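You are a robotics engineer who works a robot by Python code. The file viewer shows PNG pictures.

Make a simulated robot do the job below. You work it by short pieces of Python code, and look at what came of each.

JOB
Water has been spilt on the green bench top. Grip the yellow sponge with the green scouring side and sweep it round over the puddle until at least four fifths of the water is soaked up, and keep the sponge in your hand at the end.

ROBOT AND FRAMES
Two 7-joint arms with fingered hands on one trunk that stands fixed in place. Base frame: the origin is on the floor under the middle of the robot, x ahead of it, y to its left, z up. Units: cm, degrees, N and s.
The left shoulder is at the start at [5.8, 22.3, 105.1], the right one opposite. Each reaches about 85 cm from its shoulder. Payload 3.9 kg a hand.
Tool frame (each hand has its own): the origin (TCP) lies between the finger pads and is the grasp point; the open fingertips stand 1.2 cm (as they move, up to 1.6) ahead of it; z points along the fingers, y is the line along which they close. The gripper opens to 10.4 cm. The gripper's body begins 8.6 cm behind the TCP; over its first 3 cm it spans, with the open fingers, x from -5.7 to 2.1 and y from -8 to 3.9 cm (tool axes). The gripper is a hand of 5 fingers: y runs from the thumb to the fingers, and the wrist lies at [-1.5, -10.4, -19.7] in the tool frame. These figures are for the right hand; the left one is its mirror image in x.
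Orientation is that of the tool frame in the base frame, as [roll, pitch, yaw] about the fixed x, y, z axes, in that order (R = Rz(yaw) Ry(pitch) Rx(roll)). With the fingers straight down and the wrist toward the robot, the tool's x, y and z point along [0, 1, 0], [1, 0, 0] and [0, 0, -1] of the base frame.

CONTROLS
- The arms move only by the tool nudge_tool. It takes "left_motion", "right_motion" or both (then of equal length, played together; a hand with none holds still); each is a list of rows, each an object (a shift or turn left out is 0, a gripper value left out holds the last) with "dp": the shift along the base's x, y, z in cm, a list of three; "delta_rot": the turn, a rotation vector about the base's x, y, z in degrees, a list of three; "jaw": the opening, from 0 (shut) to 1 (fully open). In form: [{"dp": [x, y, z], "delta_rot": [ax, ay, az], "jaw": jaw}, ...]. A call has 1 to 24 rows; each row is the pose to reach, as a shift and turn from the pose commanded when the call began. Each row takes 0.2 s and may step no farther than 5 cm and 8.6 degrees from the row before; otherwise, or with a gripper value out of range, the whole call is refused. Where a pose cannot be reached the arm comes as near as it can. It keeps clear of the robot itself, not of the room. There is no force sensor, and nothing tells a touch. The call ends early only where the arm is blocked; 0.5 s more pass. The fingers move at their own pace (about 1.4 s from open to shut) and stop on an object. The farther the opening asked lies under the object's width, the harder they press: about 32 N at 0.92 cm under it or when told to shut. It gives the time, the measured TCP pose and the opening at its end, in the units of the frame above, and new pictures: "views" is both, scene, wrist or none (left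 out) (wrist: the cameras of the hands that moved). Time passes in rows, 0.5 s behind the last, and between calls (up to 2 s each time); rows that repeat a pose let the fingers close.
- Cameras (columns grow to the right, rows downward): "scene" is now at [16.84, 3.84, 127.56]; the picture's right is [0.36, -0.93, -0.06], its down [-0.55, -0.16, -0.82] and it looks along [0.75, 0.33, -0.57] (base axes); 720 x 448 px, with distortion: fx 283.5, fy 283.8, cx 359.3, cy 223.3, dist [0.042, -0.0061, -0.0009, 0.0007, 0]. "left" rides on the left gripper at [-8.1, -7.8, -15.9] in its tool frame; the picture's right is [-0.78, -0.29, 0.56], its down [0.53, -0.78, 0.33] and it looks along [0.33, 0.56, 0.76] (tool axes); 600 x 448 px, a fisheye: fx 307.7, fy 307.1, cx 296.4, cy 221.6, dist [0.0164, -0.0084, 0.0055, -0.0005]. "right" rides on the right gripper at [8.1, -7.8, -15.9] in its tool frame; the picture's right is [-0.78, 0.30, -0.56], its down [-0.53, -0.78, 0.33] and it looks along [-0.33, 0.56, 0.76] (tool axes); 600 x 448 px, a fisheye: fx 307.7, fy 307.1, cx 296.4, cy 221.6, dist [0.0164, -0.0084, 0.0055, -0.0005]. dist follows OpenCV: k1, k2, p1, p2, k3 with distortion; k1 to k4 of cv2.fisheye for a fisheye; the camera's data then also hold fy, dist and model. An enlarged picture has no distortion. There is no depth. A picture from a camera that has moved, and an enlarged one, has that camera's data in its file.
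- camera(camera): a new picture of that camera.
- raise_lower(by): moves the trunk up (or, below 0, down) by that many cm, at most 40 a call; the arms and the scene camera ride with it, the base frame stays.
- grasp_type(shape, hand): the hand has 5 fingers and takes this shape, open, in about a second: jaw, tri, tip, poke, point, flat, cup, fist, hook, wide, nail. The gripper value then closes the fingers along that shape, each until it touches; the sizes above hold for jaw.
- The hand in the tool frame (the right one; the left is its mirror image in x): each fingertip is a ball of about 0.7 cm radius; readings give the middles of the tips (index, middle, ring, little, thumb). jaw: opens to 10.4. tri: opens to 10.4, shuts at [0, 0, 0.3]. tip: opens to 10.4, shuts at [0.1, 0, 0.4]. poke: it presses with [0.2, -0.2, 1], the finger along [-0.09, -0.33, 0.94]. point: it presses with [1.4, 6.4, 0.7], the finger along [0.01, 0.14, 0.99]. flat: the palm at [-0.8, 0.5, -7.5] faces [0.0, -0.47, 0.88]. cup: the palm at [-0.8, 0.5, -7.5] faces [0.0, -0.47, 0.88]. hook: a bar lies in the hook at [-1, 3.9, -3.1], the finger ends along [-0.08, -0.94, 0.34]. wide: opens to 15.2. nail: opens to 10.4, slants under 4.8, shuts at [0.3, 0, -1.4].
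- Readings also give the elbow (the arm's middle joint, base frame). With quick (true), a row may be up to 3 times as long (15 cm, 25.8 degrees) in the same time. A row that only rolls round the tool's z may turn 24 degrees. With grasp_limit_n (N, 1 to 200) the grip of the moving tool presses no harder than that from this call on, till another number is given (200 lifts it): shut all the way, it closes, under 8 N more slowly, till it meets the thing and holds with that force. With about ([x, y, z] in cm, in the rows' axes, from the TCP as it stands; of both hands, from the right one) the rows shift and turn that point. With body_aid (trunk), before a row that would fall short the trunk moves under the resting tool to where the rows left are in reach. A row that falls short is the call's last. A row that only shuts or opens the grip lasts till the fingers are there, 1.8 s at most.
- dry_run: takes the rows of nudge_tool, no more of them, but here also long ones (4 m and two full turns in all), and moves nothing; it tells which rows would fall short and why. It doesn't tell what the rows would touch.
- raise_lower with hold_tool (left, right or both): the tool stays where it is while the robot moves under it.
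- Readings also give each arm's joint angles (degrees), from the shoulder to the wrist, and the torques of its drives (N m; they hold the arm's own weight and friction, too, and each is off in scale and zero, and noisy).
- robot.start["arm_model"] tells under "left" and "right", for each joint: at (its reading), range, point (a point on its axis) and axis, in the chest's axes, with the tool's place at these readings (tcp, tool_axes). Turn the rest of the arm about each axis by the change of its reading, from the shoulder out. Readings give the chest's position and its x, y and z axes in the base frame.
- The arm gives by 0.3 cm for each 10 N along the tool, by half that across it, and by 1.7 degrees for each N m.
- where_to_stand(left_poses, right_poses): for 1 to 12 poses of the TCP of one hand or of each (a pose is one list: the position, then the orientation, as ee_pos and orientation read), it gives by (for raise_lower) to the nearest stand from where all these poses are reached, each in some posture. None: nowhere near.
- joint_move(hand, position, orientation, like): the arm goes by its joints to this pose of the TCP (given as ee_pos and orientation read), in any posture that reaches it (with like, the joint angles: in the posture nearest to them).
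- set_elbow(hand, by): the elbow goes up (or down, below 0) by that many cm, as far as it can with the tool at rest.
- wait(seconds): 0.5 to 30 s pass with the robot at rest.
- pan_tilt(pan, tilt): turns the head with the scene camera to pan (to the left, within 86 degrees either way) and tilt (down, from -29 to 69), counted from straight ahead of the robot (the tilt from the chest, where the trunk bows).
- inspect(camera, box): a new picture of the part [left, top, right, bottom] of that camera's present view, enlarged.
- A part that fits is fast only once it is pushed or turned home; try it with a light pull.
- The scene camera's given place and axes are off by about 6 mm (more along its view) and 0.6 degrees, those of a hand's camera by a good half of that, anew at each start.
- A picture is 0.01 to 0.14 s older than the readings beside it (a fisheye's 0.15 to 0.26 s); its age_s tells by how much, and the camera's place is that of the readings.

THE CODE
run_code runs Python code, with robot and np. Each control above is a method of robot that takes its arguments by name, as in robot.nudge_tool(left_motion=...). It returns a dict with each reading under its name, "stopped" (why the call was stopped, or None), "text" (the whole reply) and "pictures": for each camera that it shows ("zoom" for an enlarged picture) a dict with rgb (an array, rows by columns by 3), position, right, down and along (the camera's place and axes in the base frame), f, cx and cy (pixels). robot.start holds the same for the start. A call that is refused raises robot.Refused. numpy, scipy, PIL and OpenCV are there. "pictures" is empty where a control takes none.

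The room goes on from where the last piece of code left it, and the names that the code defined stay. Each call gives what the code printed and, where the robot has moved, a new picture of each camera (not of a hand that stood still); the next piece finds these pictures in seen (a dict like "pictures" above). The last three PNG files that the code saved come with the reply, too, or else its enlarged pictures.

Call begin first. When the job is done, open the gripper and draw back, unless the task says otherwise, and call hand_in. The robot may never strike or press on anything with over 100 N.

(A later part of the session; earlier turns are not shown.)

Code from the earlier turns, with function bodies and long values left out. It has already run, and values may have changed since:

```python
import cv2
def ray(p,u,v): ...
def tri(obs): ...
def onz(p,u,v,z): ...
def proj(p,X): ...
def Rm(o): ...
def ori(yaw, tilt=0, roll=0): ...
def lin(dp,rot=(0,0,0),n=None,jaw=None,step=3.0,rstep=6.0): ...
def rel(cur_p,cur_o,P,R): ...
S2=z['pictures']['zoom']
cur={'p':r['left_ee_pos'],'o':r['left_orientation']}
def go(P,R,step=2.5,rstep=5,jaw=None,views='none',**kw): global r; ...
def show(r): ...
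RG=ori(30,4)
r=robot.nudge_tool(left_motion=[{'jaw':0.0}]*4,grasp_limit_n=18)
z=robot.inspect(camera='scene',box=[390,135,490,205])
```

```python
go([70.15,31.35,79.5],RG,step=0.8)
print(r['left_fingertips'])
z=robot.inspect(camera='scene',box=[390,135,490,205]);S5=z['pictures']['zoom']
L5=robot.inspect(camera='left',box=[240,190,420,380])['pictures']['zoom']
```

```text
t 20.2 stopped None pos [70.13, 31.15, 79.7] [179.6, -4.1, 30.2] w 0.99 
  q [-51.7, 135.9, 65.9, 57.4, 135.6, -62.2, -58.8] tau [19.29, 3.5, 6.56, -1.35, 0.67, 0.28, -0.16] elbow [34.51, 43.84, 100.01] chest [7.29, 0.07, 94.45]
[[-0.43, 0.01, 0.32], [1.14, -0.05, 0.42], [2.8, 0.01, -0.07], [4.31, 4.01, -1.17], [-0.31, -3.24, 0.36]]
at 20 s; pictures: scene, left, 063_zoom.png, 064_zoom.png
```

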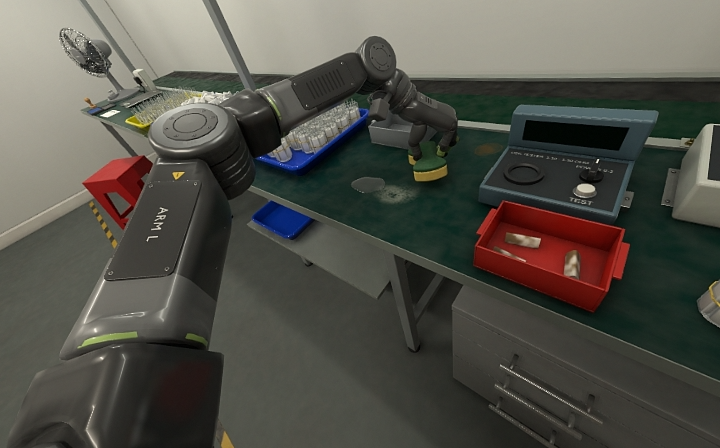

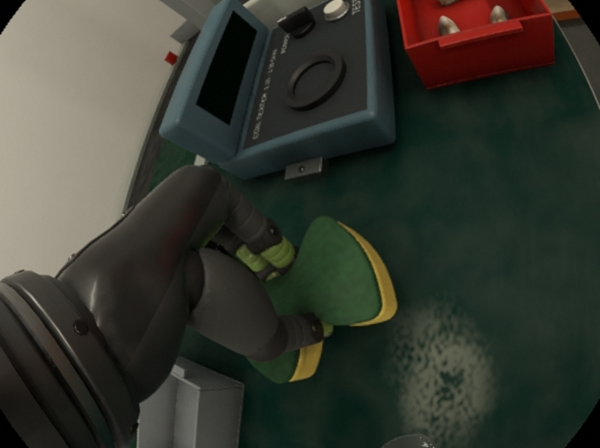

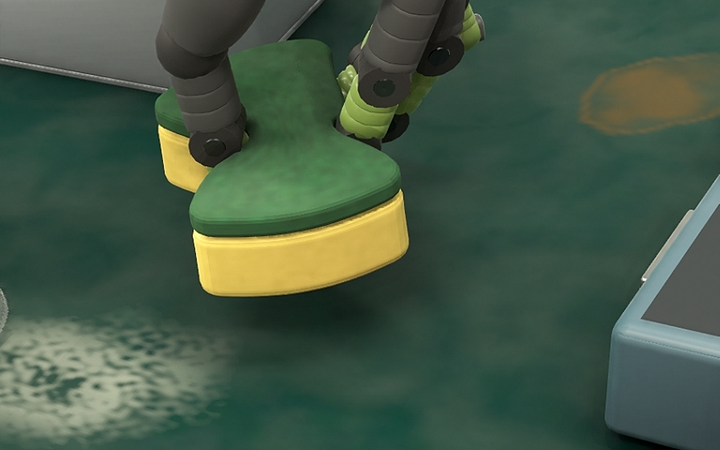

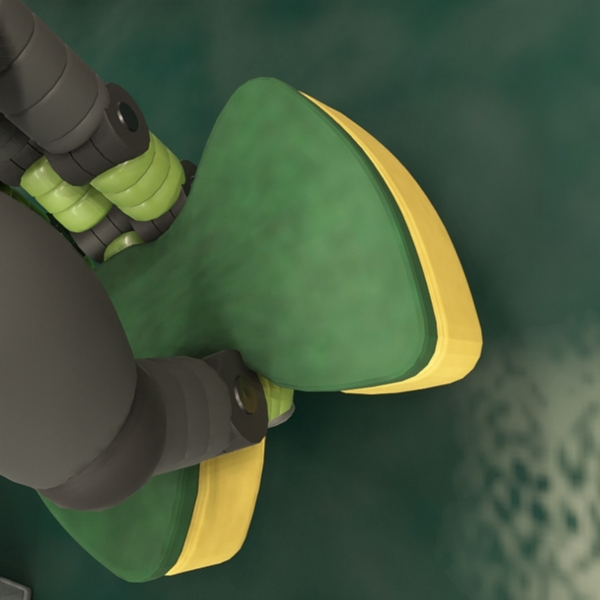

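```python
go([70.15,31.35,76.6],RG,step=0.8)
r=robot.nudge_tool(left_motion=[{'jaw':j} for j in (0.15,0.2,0.25,0.3,0.35,0.4,0.44,0.44,0.44)]);show(r)
r=robot.wait(seconds=1.5);show(r)
print(r['left_fingertips'])
z=robot.inspect(camera='scene',box=[390,135,490,205]);S5=z['pictures']['zoom']
L5=robot.inspect(camera='left',box=[240,190,420,380])['pictures']['zoom']
```

```text
t 21.3 stopped None pos [70.16, 31.09, 76.67] [179.7, -4.0, 30.2] w 0.96 
  q [-54.4, 135.4, 65.8, 58.5, 135.5, -59.3, -60.0] tau [19.27, 2.27, 6.3, -1.35, 0.49, 0.31, -0.15] elbow [34.57, 44.15, 99.05] chest [7.3, 0.07, 94.45]
t 24.0 stopped None pos [70.16, 31.13, 76.68] [179.6, -4.1, 30.2] w 4.01 
  q [-54.4, 135.3, 65.8, 58.5, 135.5, -59.2, -60.0] tau [19.76, 2.87, 6.52, -1.09, 0.57, 0.34, -0.13] elbow [34.74, 43.84, 99.06] chest [7.29, 0.07, 94.45]
t 25.7 stopped None pos [70.16, 31.12, 76.69] [179.6, -4.1, 30.2] w 4.13 
  q [-54.4, 135.3, 65.8, 58.5, 135.5, -59.2, -60.0] tau [19.86, 2.76, 6.28, -1.13, 0.57, 0.33, -0.11] elbow [34.55, 44.09, 98.88] chest [7.29, 0.06, 94.45]
[[-0.54, 2.82, 0.4], [1.07, 2.91, 0.37], [2.75, 2.57, -0.02], [4.24, 2.37, -1.25], [-0.02, -3.26, 0.33]]
at 26 s; pictures: scene, left, 069_zoom.png, 070_zoom.png
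```

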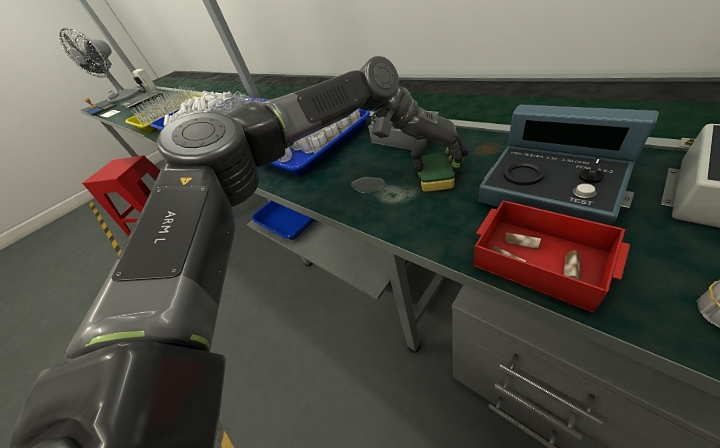

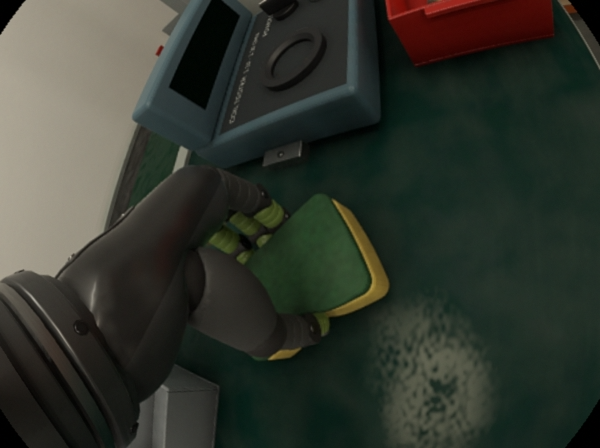

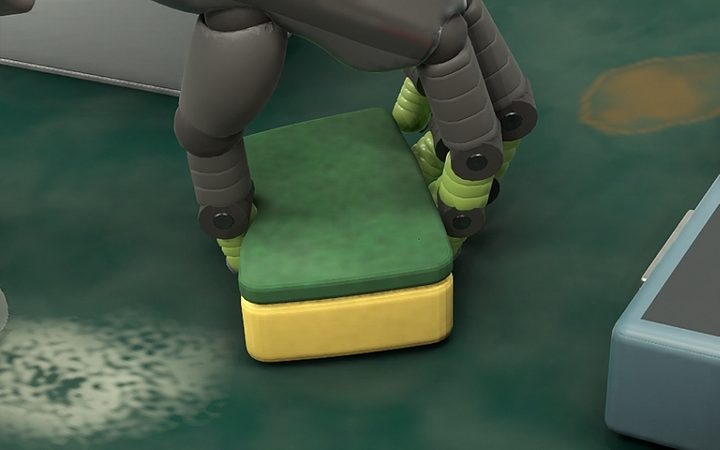

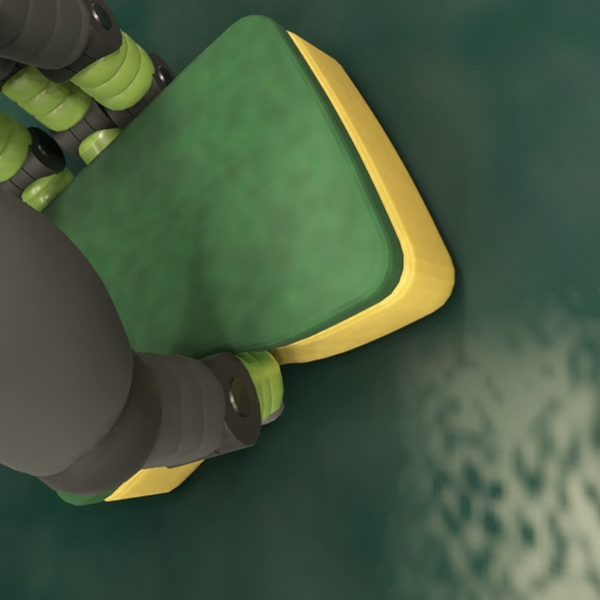

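```python
go([70.15,31.35,79.1],RG,step=0.6)
print(r['left_fingertips'])
z=robot.inspect(camera='scene',box=[390,135,490,205]);S6=z['pictures']['zoom']
L6=robot.inspect(camera='left',box=[240,190,420,380])['pictures']['zoom']
a,b=rel(cur['p'],cur['o'],[62.5,45,79.1],RG)
print(robot.dry_run(left_motion=[{'dp':a},{'dp':[a[0],a[1],-3]},{'dp':[a[0]+3,a[1]+4,-3]},{'dp':[a[0]-3,a[1]+4,-3]},{'dp':[a[0]-3,a[1]-4,-3]}])['text'])
```

```text
t 27.1 stopped None pos [70.2, 31.24, 79.37] [179.6, -4.1, 30.2] w 4.13 
  q [-52.1, 135.9, 66.0, 57.3, 135.6, -61.9, -59.0] tau [19.26, 3.61, 6.37, -1.54, 0.6, 0.31, -0.11] elbow [34.82, 43.9, 100.05] chest [7.28, 0.06, 94.45]
[[-0.54, 2.82, 0.4], [1.07, 2.91, 0.37], [2.75, 2.57, -0.02], [4.24, 2.37, -1.25], [-0.02, -3.26, 0.33]]
every row is in reach
left fingertips at the last pose, as now bent (base frame): [[60.4, 38.0, 75.8], [61.9, 38.9, 75.9], [63.1, 40.1, 76.4], [64.2, 40.8, 77.7], [57.8, 43.6, 75.8]]
at 27 s; pictures: scene, left, 073_zoom.png, 074_zoom.png
```

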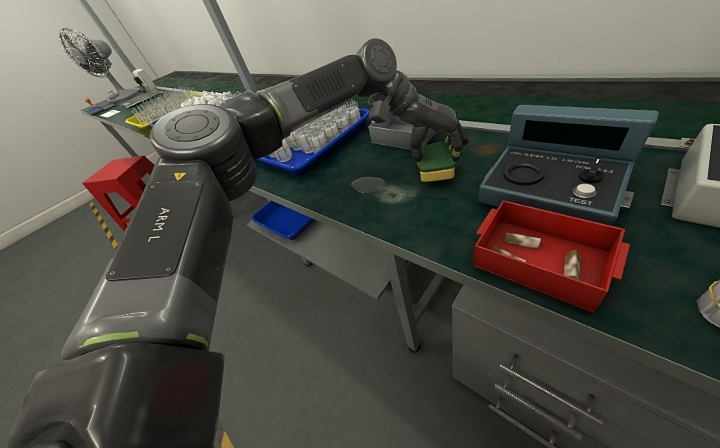

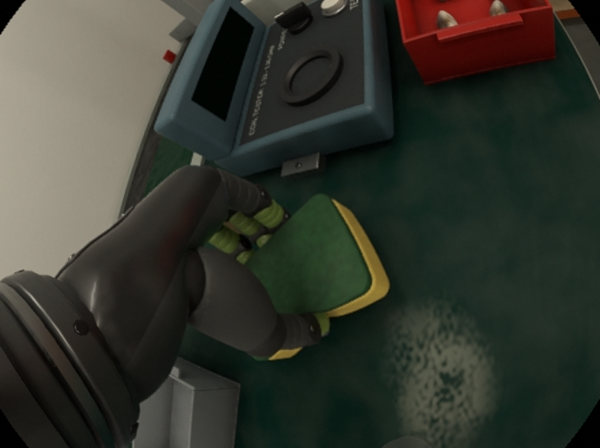

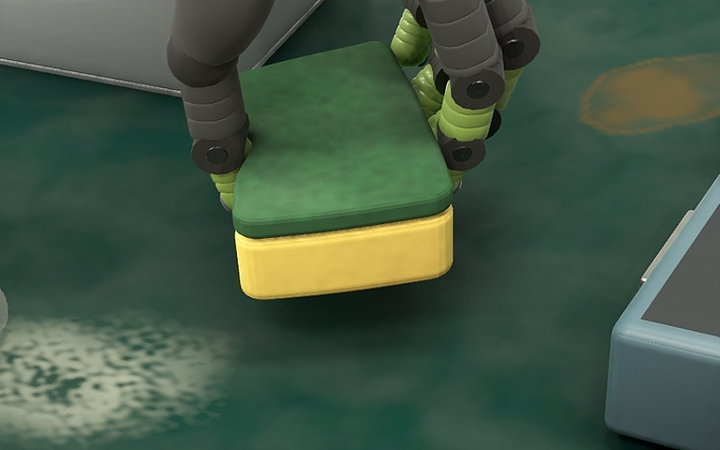

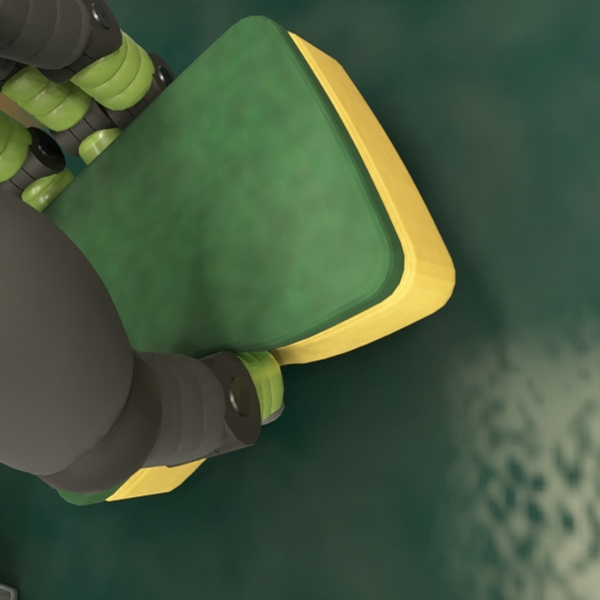

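```python
go([62.3,44.9,79.1],RG,step=2)
z=robot.inspect(camera='scene',box=[325,140,425,215]);S7=z['pictures']['zoom']
go([62.3,44.9,76.25],RG,step=0.5)
z=robot.inspect(camera='scene',box=[325,140,425,215]);S8=z['pictures']['zoom']
L8=robot.inspect(camera='left',box=[240,190,420,380])['pictures']['zoom']
```

```text
t 29.1 stopped None pos [62.29, 44.61, 79.15] [179.6, -4.1, 30.2] w 4.13 
  q [-47.9, 117.8, 65.0, 61.9, 134.1, -70.6, -69.5] tau [14.74, 5.51, 6.58, -0.74, 0.72, 0.21, -0.18] elbow [26.58, 50.43, 98.78] chest [7.23, 0.1, 94.52]
t 30.6 stopped None pos [62.36, 44.74, 76.52] [179.6, -4.1, 30.2] w 4.13 
  q [-51.0, 117.5, 64.6, 62.2, 135.0, -67.8, -71.6] tau [13.49, 4.24, 5.61, -0.19, 0.45, 0.25, -0.16] elbow [26.98, 50.55, 97.6] chest [7.19, 0.07, 94.54]
at 31 s; pictures: scene, left, 078_zoom.png, 080_zoom.png, 081_zoom.png
```

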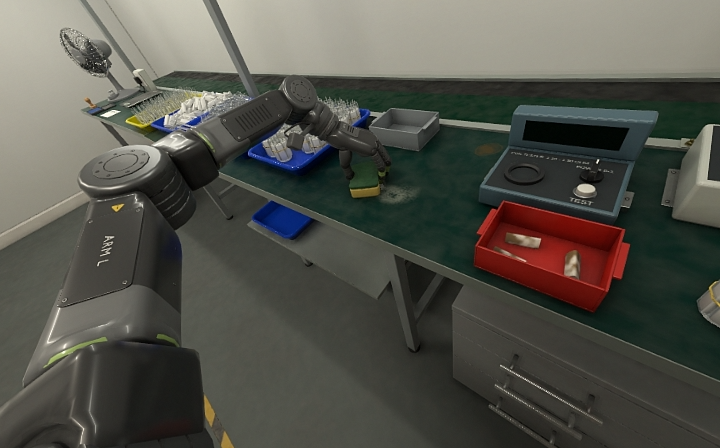

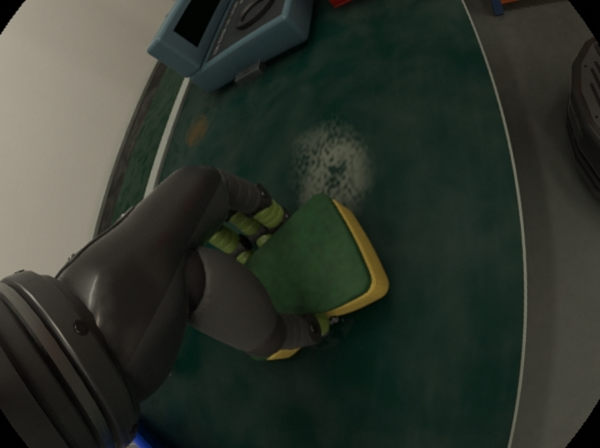

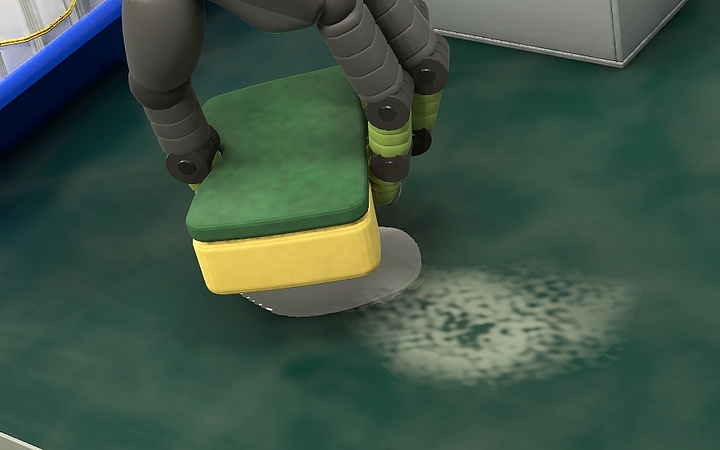

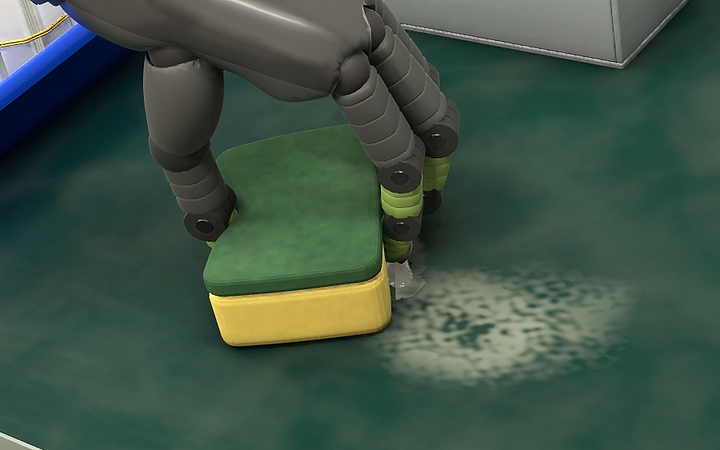

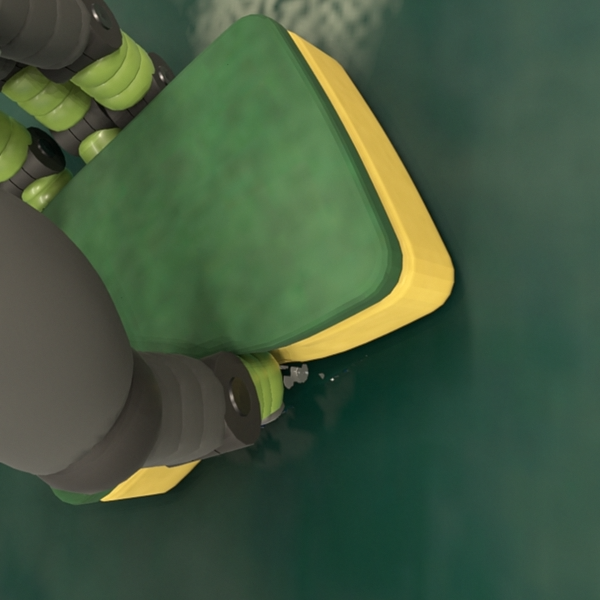

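```python
def path(pts,**kw):
    global r
    for i in range(0,len(pts),24):
        ch=pts[i:i+24]
        rows=[{'dp':(np.array(p)-np.array(cur['p'])).tolist()} for p in ch]
        r=robot.nudge_tool(left_motion=rows,**kw);show(r)
        cur['p']=list(ch[-1])
        if r['stopped']: return False
    return True
c=np.array([62.3,44.9]);zc=76.25
pts=[]
for i in range(1,49):
    a=-np.pi/2+2*np.pi*i/24;rad=min(3.0,3.0*i/24)
    pts.append([c[0]+0.8*rad*np.cos(a),c[1]+rad*np.sin(a),zc])
path(pts)
z=robot.inspect(camera='scene',box=[325,140,425,215]);S8=z['pictures']['zoom']
L8=robot.inspect(camera='left',box=[220,190,440,420])['pictures']['zoom']
```

```text
t 35.9 stopped None pos [62.02, 41.81, 76.32] [-180.0, -3.9, 30.3] w 4.27 
  q [-49.3, 117.2, 63.3, 68.7, 133.1, -64.2, -66.4] tau [13.28, 6.35, 6.96, 0.17, 0.81, 0.6, -0.18] elbow [26.7, 50.72, 98.0] chest [7.01, 0.1, 94.4]
t 41.2 stopped None pos [62.28, 41.87, 76.39] [179.9, -3.9, 30.1] w 4.1 
  q [-49.2, 117.4, 63.1, 68.5, 133.5, -64.1, -66.6] tau [14.36, 5.16, 6.73, -0.04, 0.62, 0.6, -0.17] elbow [26.61, 50.36, 98.08] chest [7.06, 0.08, 94.39]
at 41 s; pictures: scene, left, 085_zoom.png, 086_zoom.png
```

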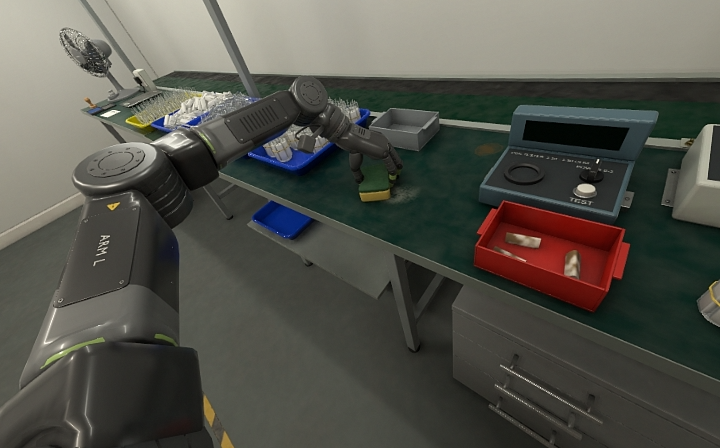

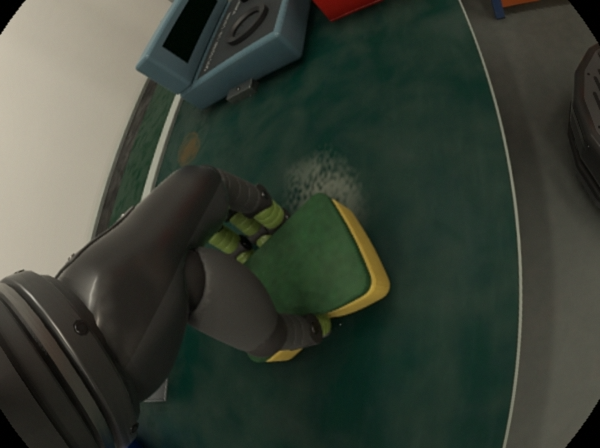

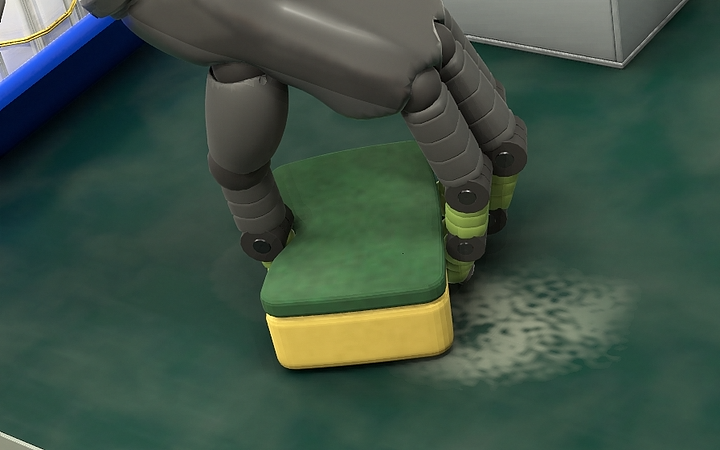

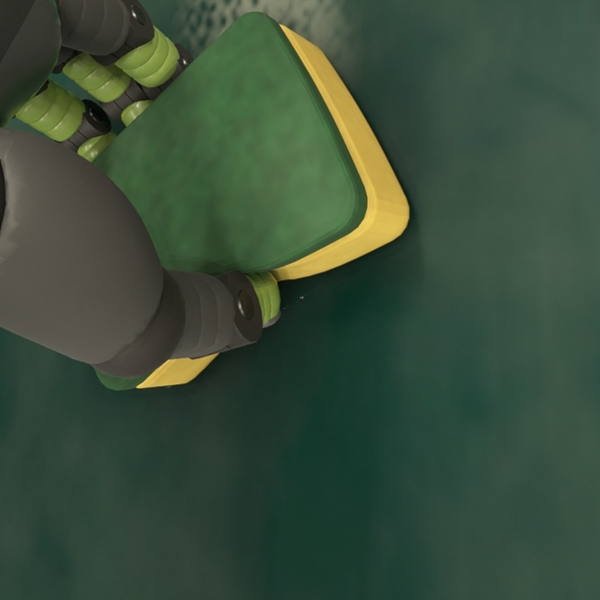

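```python
pts=[]
for i in range(1,73):
    a=-np.pi/2+2*np.pi*i/24
    rad=np.interp(i,[0,8,36,72],[3,4,4,0.5])
    pts.append([c[0]+0.85*rad*np.cos(a),c[1]+rad*np.sin(a),zc])
path(pts)
go([cur['p'][0],cur['p'][1],81],RG,step=0.8)
go([64,36,87],RG,step=2)
z=robot.inspect(camera='scene',box=[325,150,425,220]);S9=z['pictures']['zoom']
L9=robot.inspect(camera='left',box=[300,280,470,448])['pictures']['zoom']
```

```text
t 46.4 stopped None pos [62.02, 40.73, 76.56] [179.9, -3.9, 30.1] w 4.09 
  q [-48.6, 117.4, 62.6, 70.7, 133.0, -62.8, -64.9] tau [14.25, 5.54, 6.95, -0.77, 0.61, 0.57, -0.2] elbow [26.2, 50.54, 98.31] chest [7.14, 0.07, 94.42]
t 51.6 stopped None pos [62.25, 41.85, 76.46] [179.9, -4.0, 30.1] w 4.13 
  q [-50.2, 117.1, 65.2, 68.3, 132.4, -64.9, -66.2] tau [14.84, 4.54, 6.94, -0.26, 0.54, 0.53, -0.2] elbow [26.7, 50.92, 97.9] chest [7.29, 0.12, 94.32]
t 56.9 stopped None pos [62.22, 44.23, 76.49] [179.9, -4.0, 30.1] w 4.13 
  q [-51.1, 117.2, 65.3, 63.5, 134.0, -67.5, -70.2] tau [14.16, 5.48, 6.36, 0.06, 0.68, 0.59, -0.17] elbow [27.17, 50.74, 97.66] chest [7.24, 0.13, 94.33]
t 58.5 stopped None pos [62.28, 44.29, 81.24] [179.7, -4.1, 30.1] w 4.1 
  q [-45.9, 118.3, 65.7, 61.6, 133.3, -72.7, -67.7] tau [15.69, 6.04, 6.84, -0.67, 0.68, 0.24, -0.12] elbow [26.65, 50.28, 99.24] chest [7.3, 0.14, 94.33]
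t 60.1 stopped None pos [64.08, 35.79, 87.17] [179.8, -4.1, 30.1] w 4.1 
  q [-39.5, 125.1, 65.7, 67.4, 132.0, -71.0, -54.3] tau [17.0, 5.43, 6.96, -0.92, 0.63, 0.34, -0.1] elbow [28.52, 48.19, 102.47] chest [7.33, 0.09, 94.33]
at 60 s; pictures: scene, left, 093_zoom.png, 094_zoom.png
```

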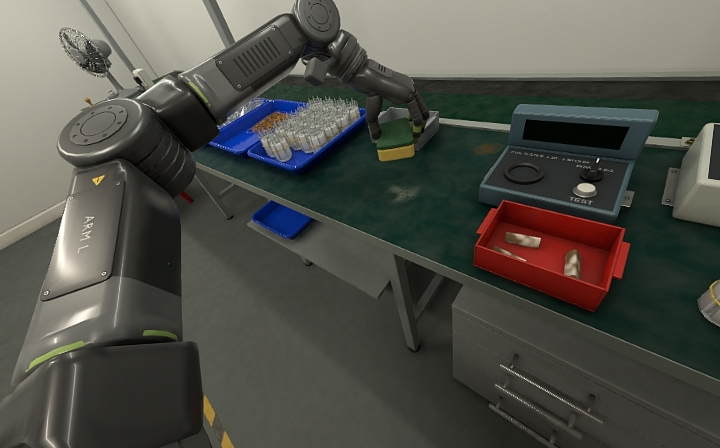

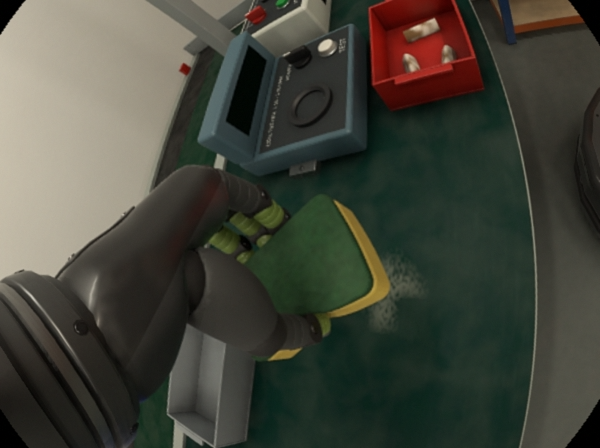

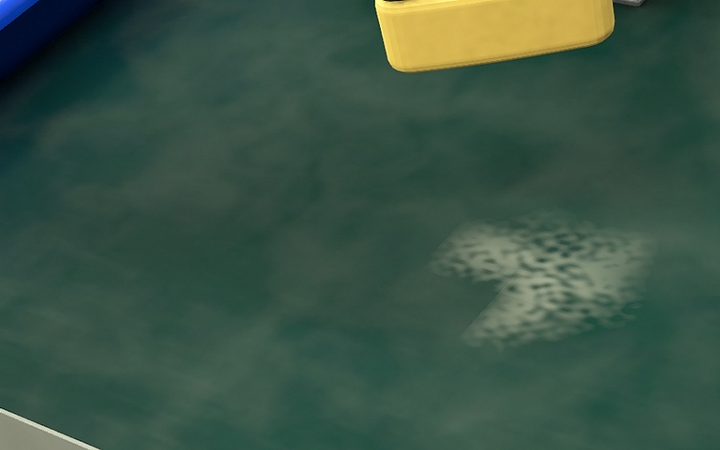

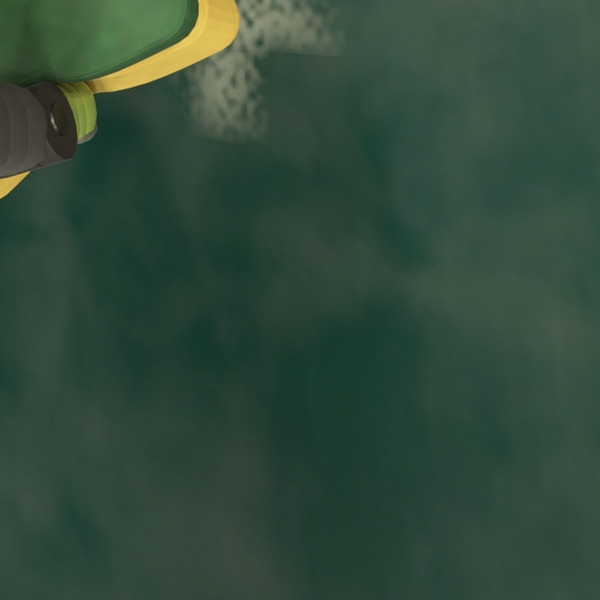

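```python
r=robot.wait(seconds=3);show(r)
A=robot.inspect(camera='scene',box=[300,130,520,270])['pictures']['zoom']
B=robot.inspect(camera='scene',box=[340,165,400,205])['pictures']['zoom']
Cc=robot.inspect(camera='left',box=[250,220,540,448])['pictures']['zoom']
print(proj(B,[62.5,45,74.8]),proj(Cc,[62.5,45,74.8]))
```

```text
t 63.1 stopped None pos [64.05, 35.77, 87.14] [179.7, -4.1, 30.1] w 4.1 
  q [-39.5, 125.0, 65.7, 67.7, 132.0, -70.9, -54.2] tau [16.62, 5.74, 6.98, -0.98, 0.61, 0.39, -0.11] elbow [28.6, 47.67, 102.52] chest [7.32, 0.12, 94.33]
[329.95240484 208.26672102] [197.59623208 310.49165794]
at 63 s; pictures: scene, 097_zoom.png, 098_zoom.png, 099_zoom.png
```

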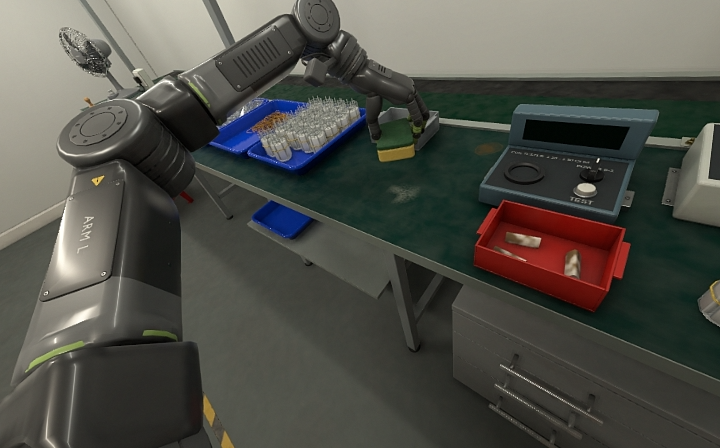

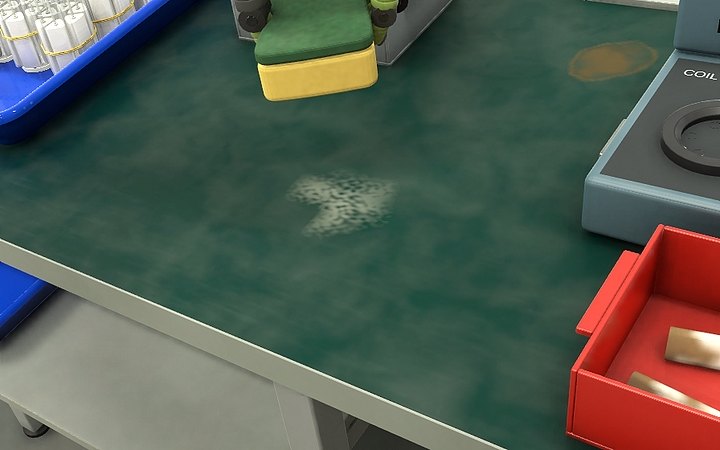

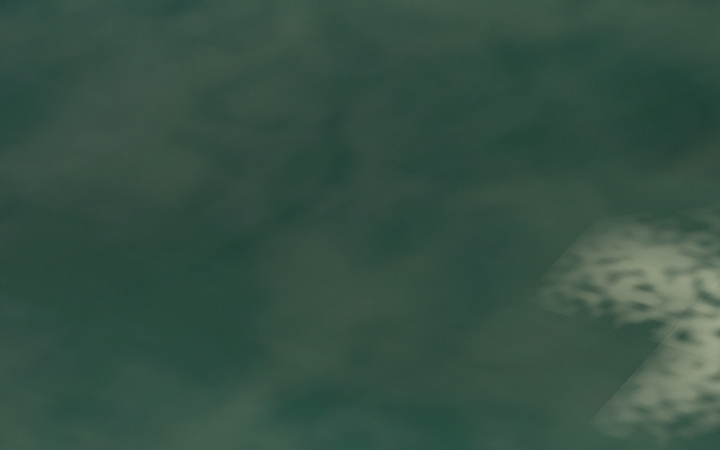

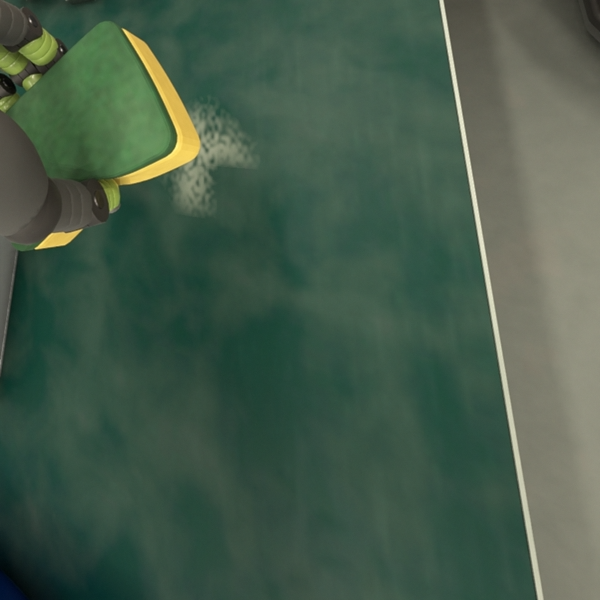

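```python
from PIL import Image
def topdown(p,x0=50,x1=78,y0=28,y1=60,s=18,z=74.8):
    xs=np.arange(x1,x0,-1/s);ys=np.arange(y1,y0,-1/s)
    X,Y=np.meshgrid(xs,ys,indexing='ij')
    P=np.stack([X,Y,np.full_like(X,z)],-1)-p['position']
    d=P@p['along'];u=p['cx']+p['f']*(P@p['right'])/d;v=p['cy']+p['f']*(P@p['down'])/d
    return cv2.remap(p['rgb'],u.astype('f4'),v.astype('f4'),cv2.INTER_LINEAR)
A2=robot.inspect(camera='scene',box=[325,135,475,230])['pictures']['zoom']
b,a=topdown(S2),topdown(A2)
bl=lambda im:cv2.GaussianBlur(im.astype('f4').mean(-1),(0,0),2)
ratio=bl(a)/(bl(b)+1e-3)
rv=np.clip((ratio-0.75)/0.5*255,0,255).astype('u1')
g=lambda im:np.clip((im.astype('f4')-30)*2.4,0,255).astype('u1')
Image.fromarray(np.hstack([g(b),g(a),np.stack([rv]*3,-1)])).save('cmp.png')
```

```text
at 63 s; pictures: cmp.png
```

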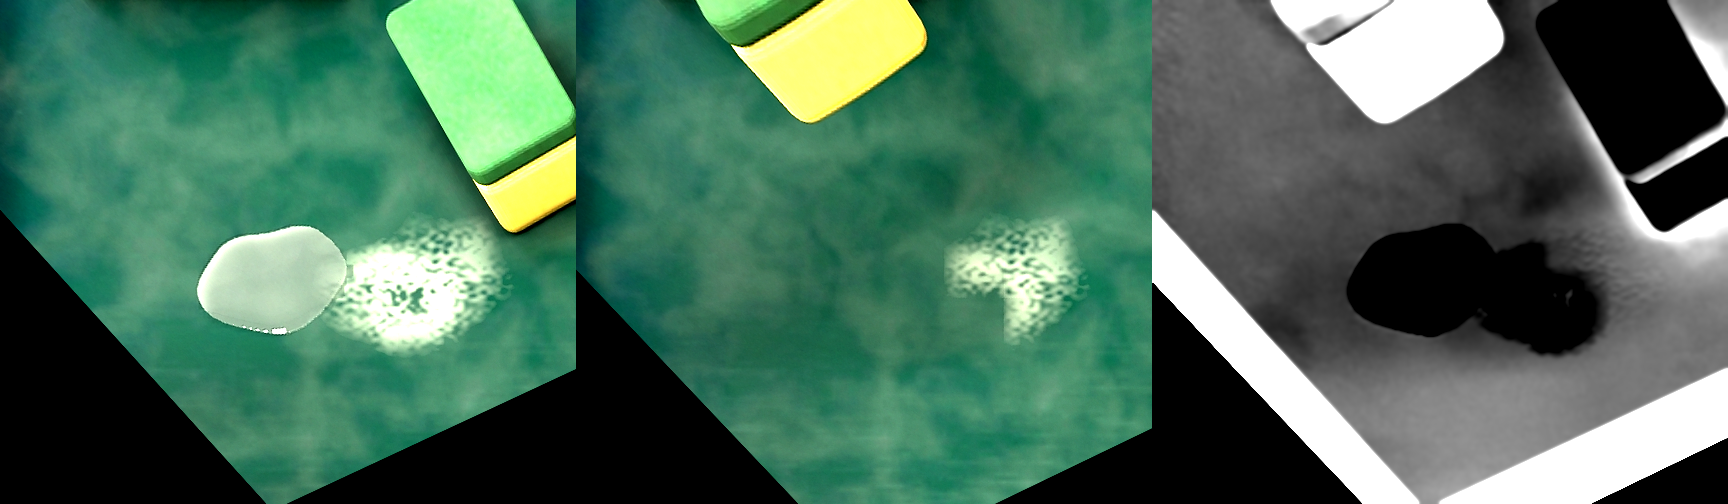

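```python
r=robot.wait(seconds=15);show(r);print(r['left_fingertips'])
A3=robot.inspect(camera='scene',box=[325,120,475,230])['pictures']['zoom']
Lf=robot.inspect(camera='left',box=[220,170,500,448])['pictures']['zoom']
```

```text
t 78.1 stopped None pos [64.05, 35.77, 87.14] [179.7, -4.1, 30.1] w 4.1 
  q [-39.5, 124.9, 65.7, 67.7, 132.0, -70.9, -54.2] tau [16.64, 5.58, 6.85, -0.94, 0.58, 0.39, -0.12] elbow [28.6, 47.67, 102.52] chest [7.32, 0.12, 94.33]
[[-0.61, 2.73, 0.43], [1.08, 2.79, 0.43], [2.79, 2.38, 0.06], [4.24, 2.37, -1.25], [-0.18, -3.2, 0.38]]
at 78 s; pictures: scene, 103_zoom.png, 104_zoom.png
```

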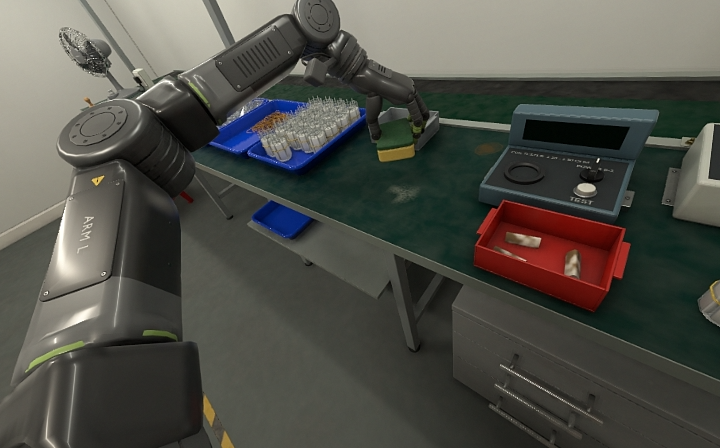

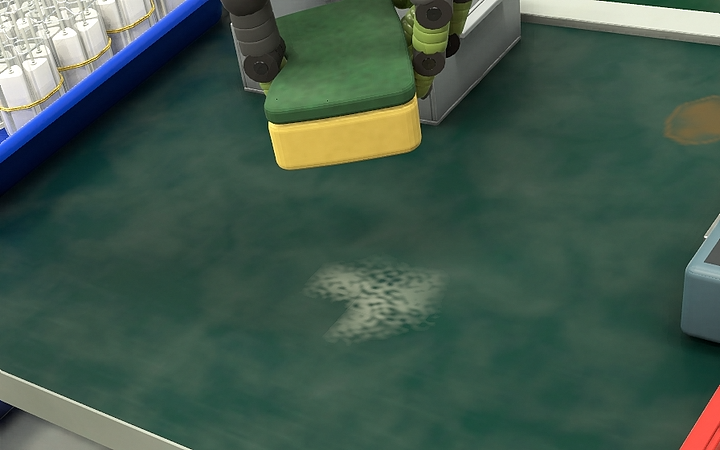

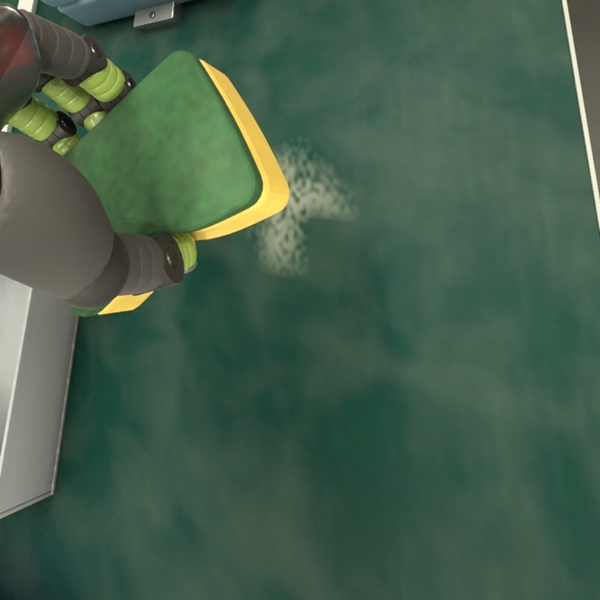

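Request:
hand_in()

```text
Handed in.
```

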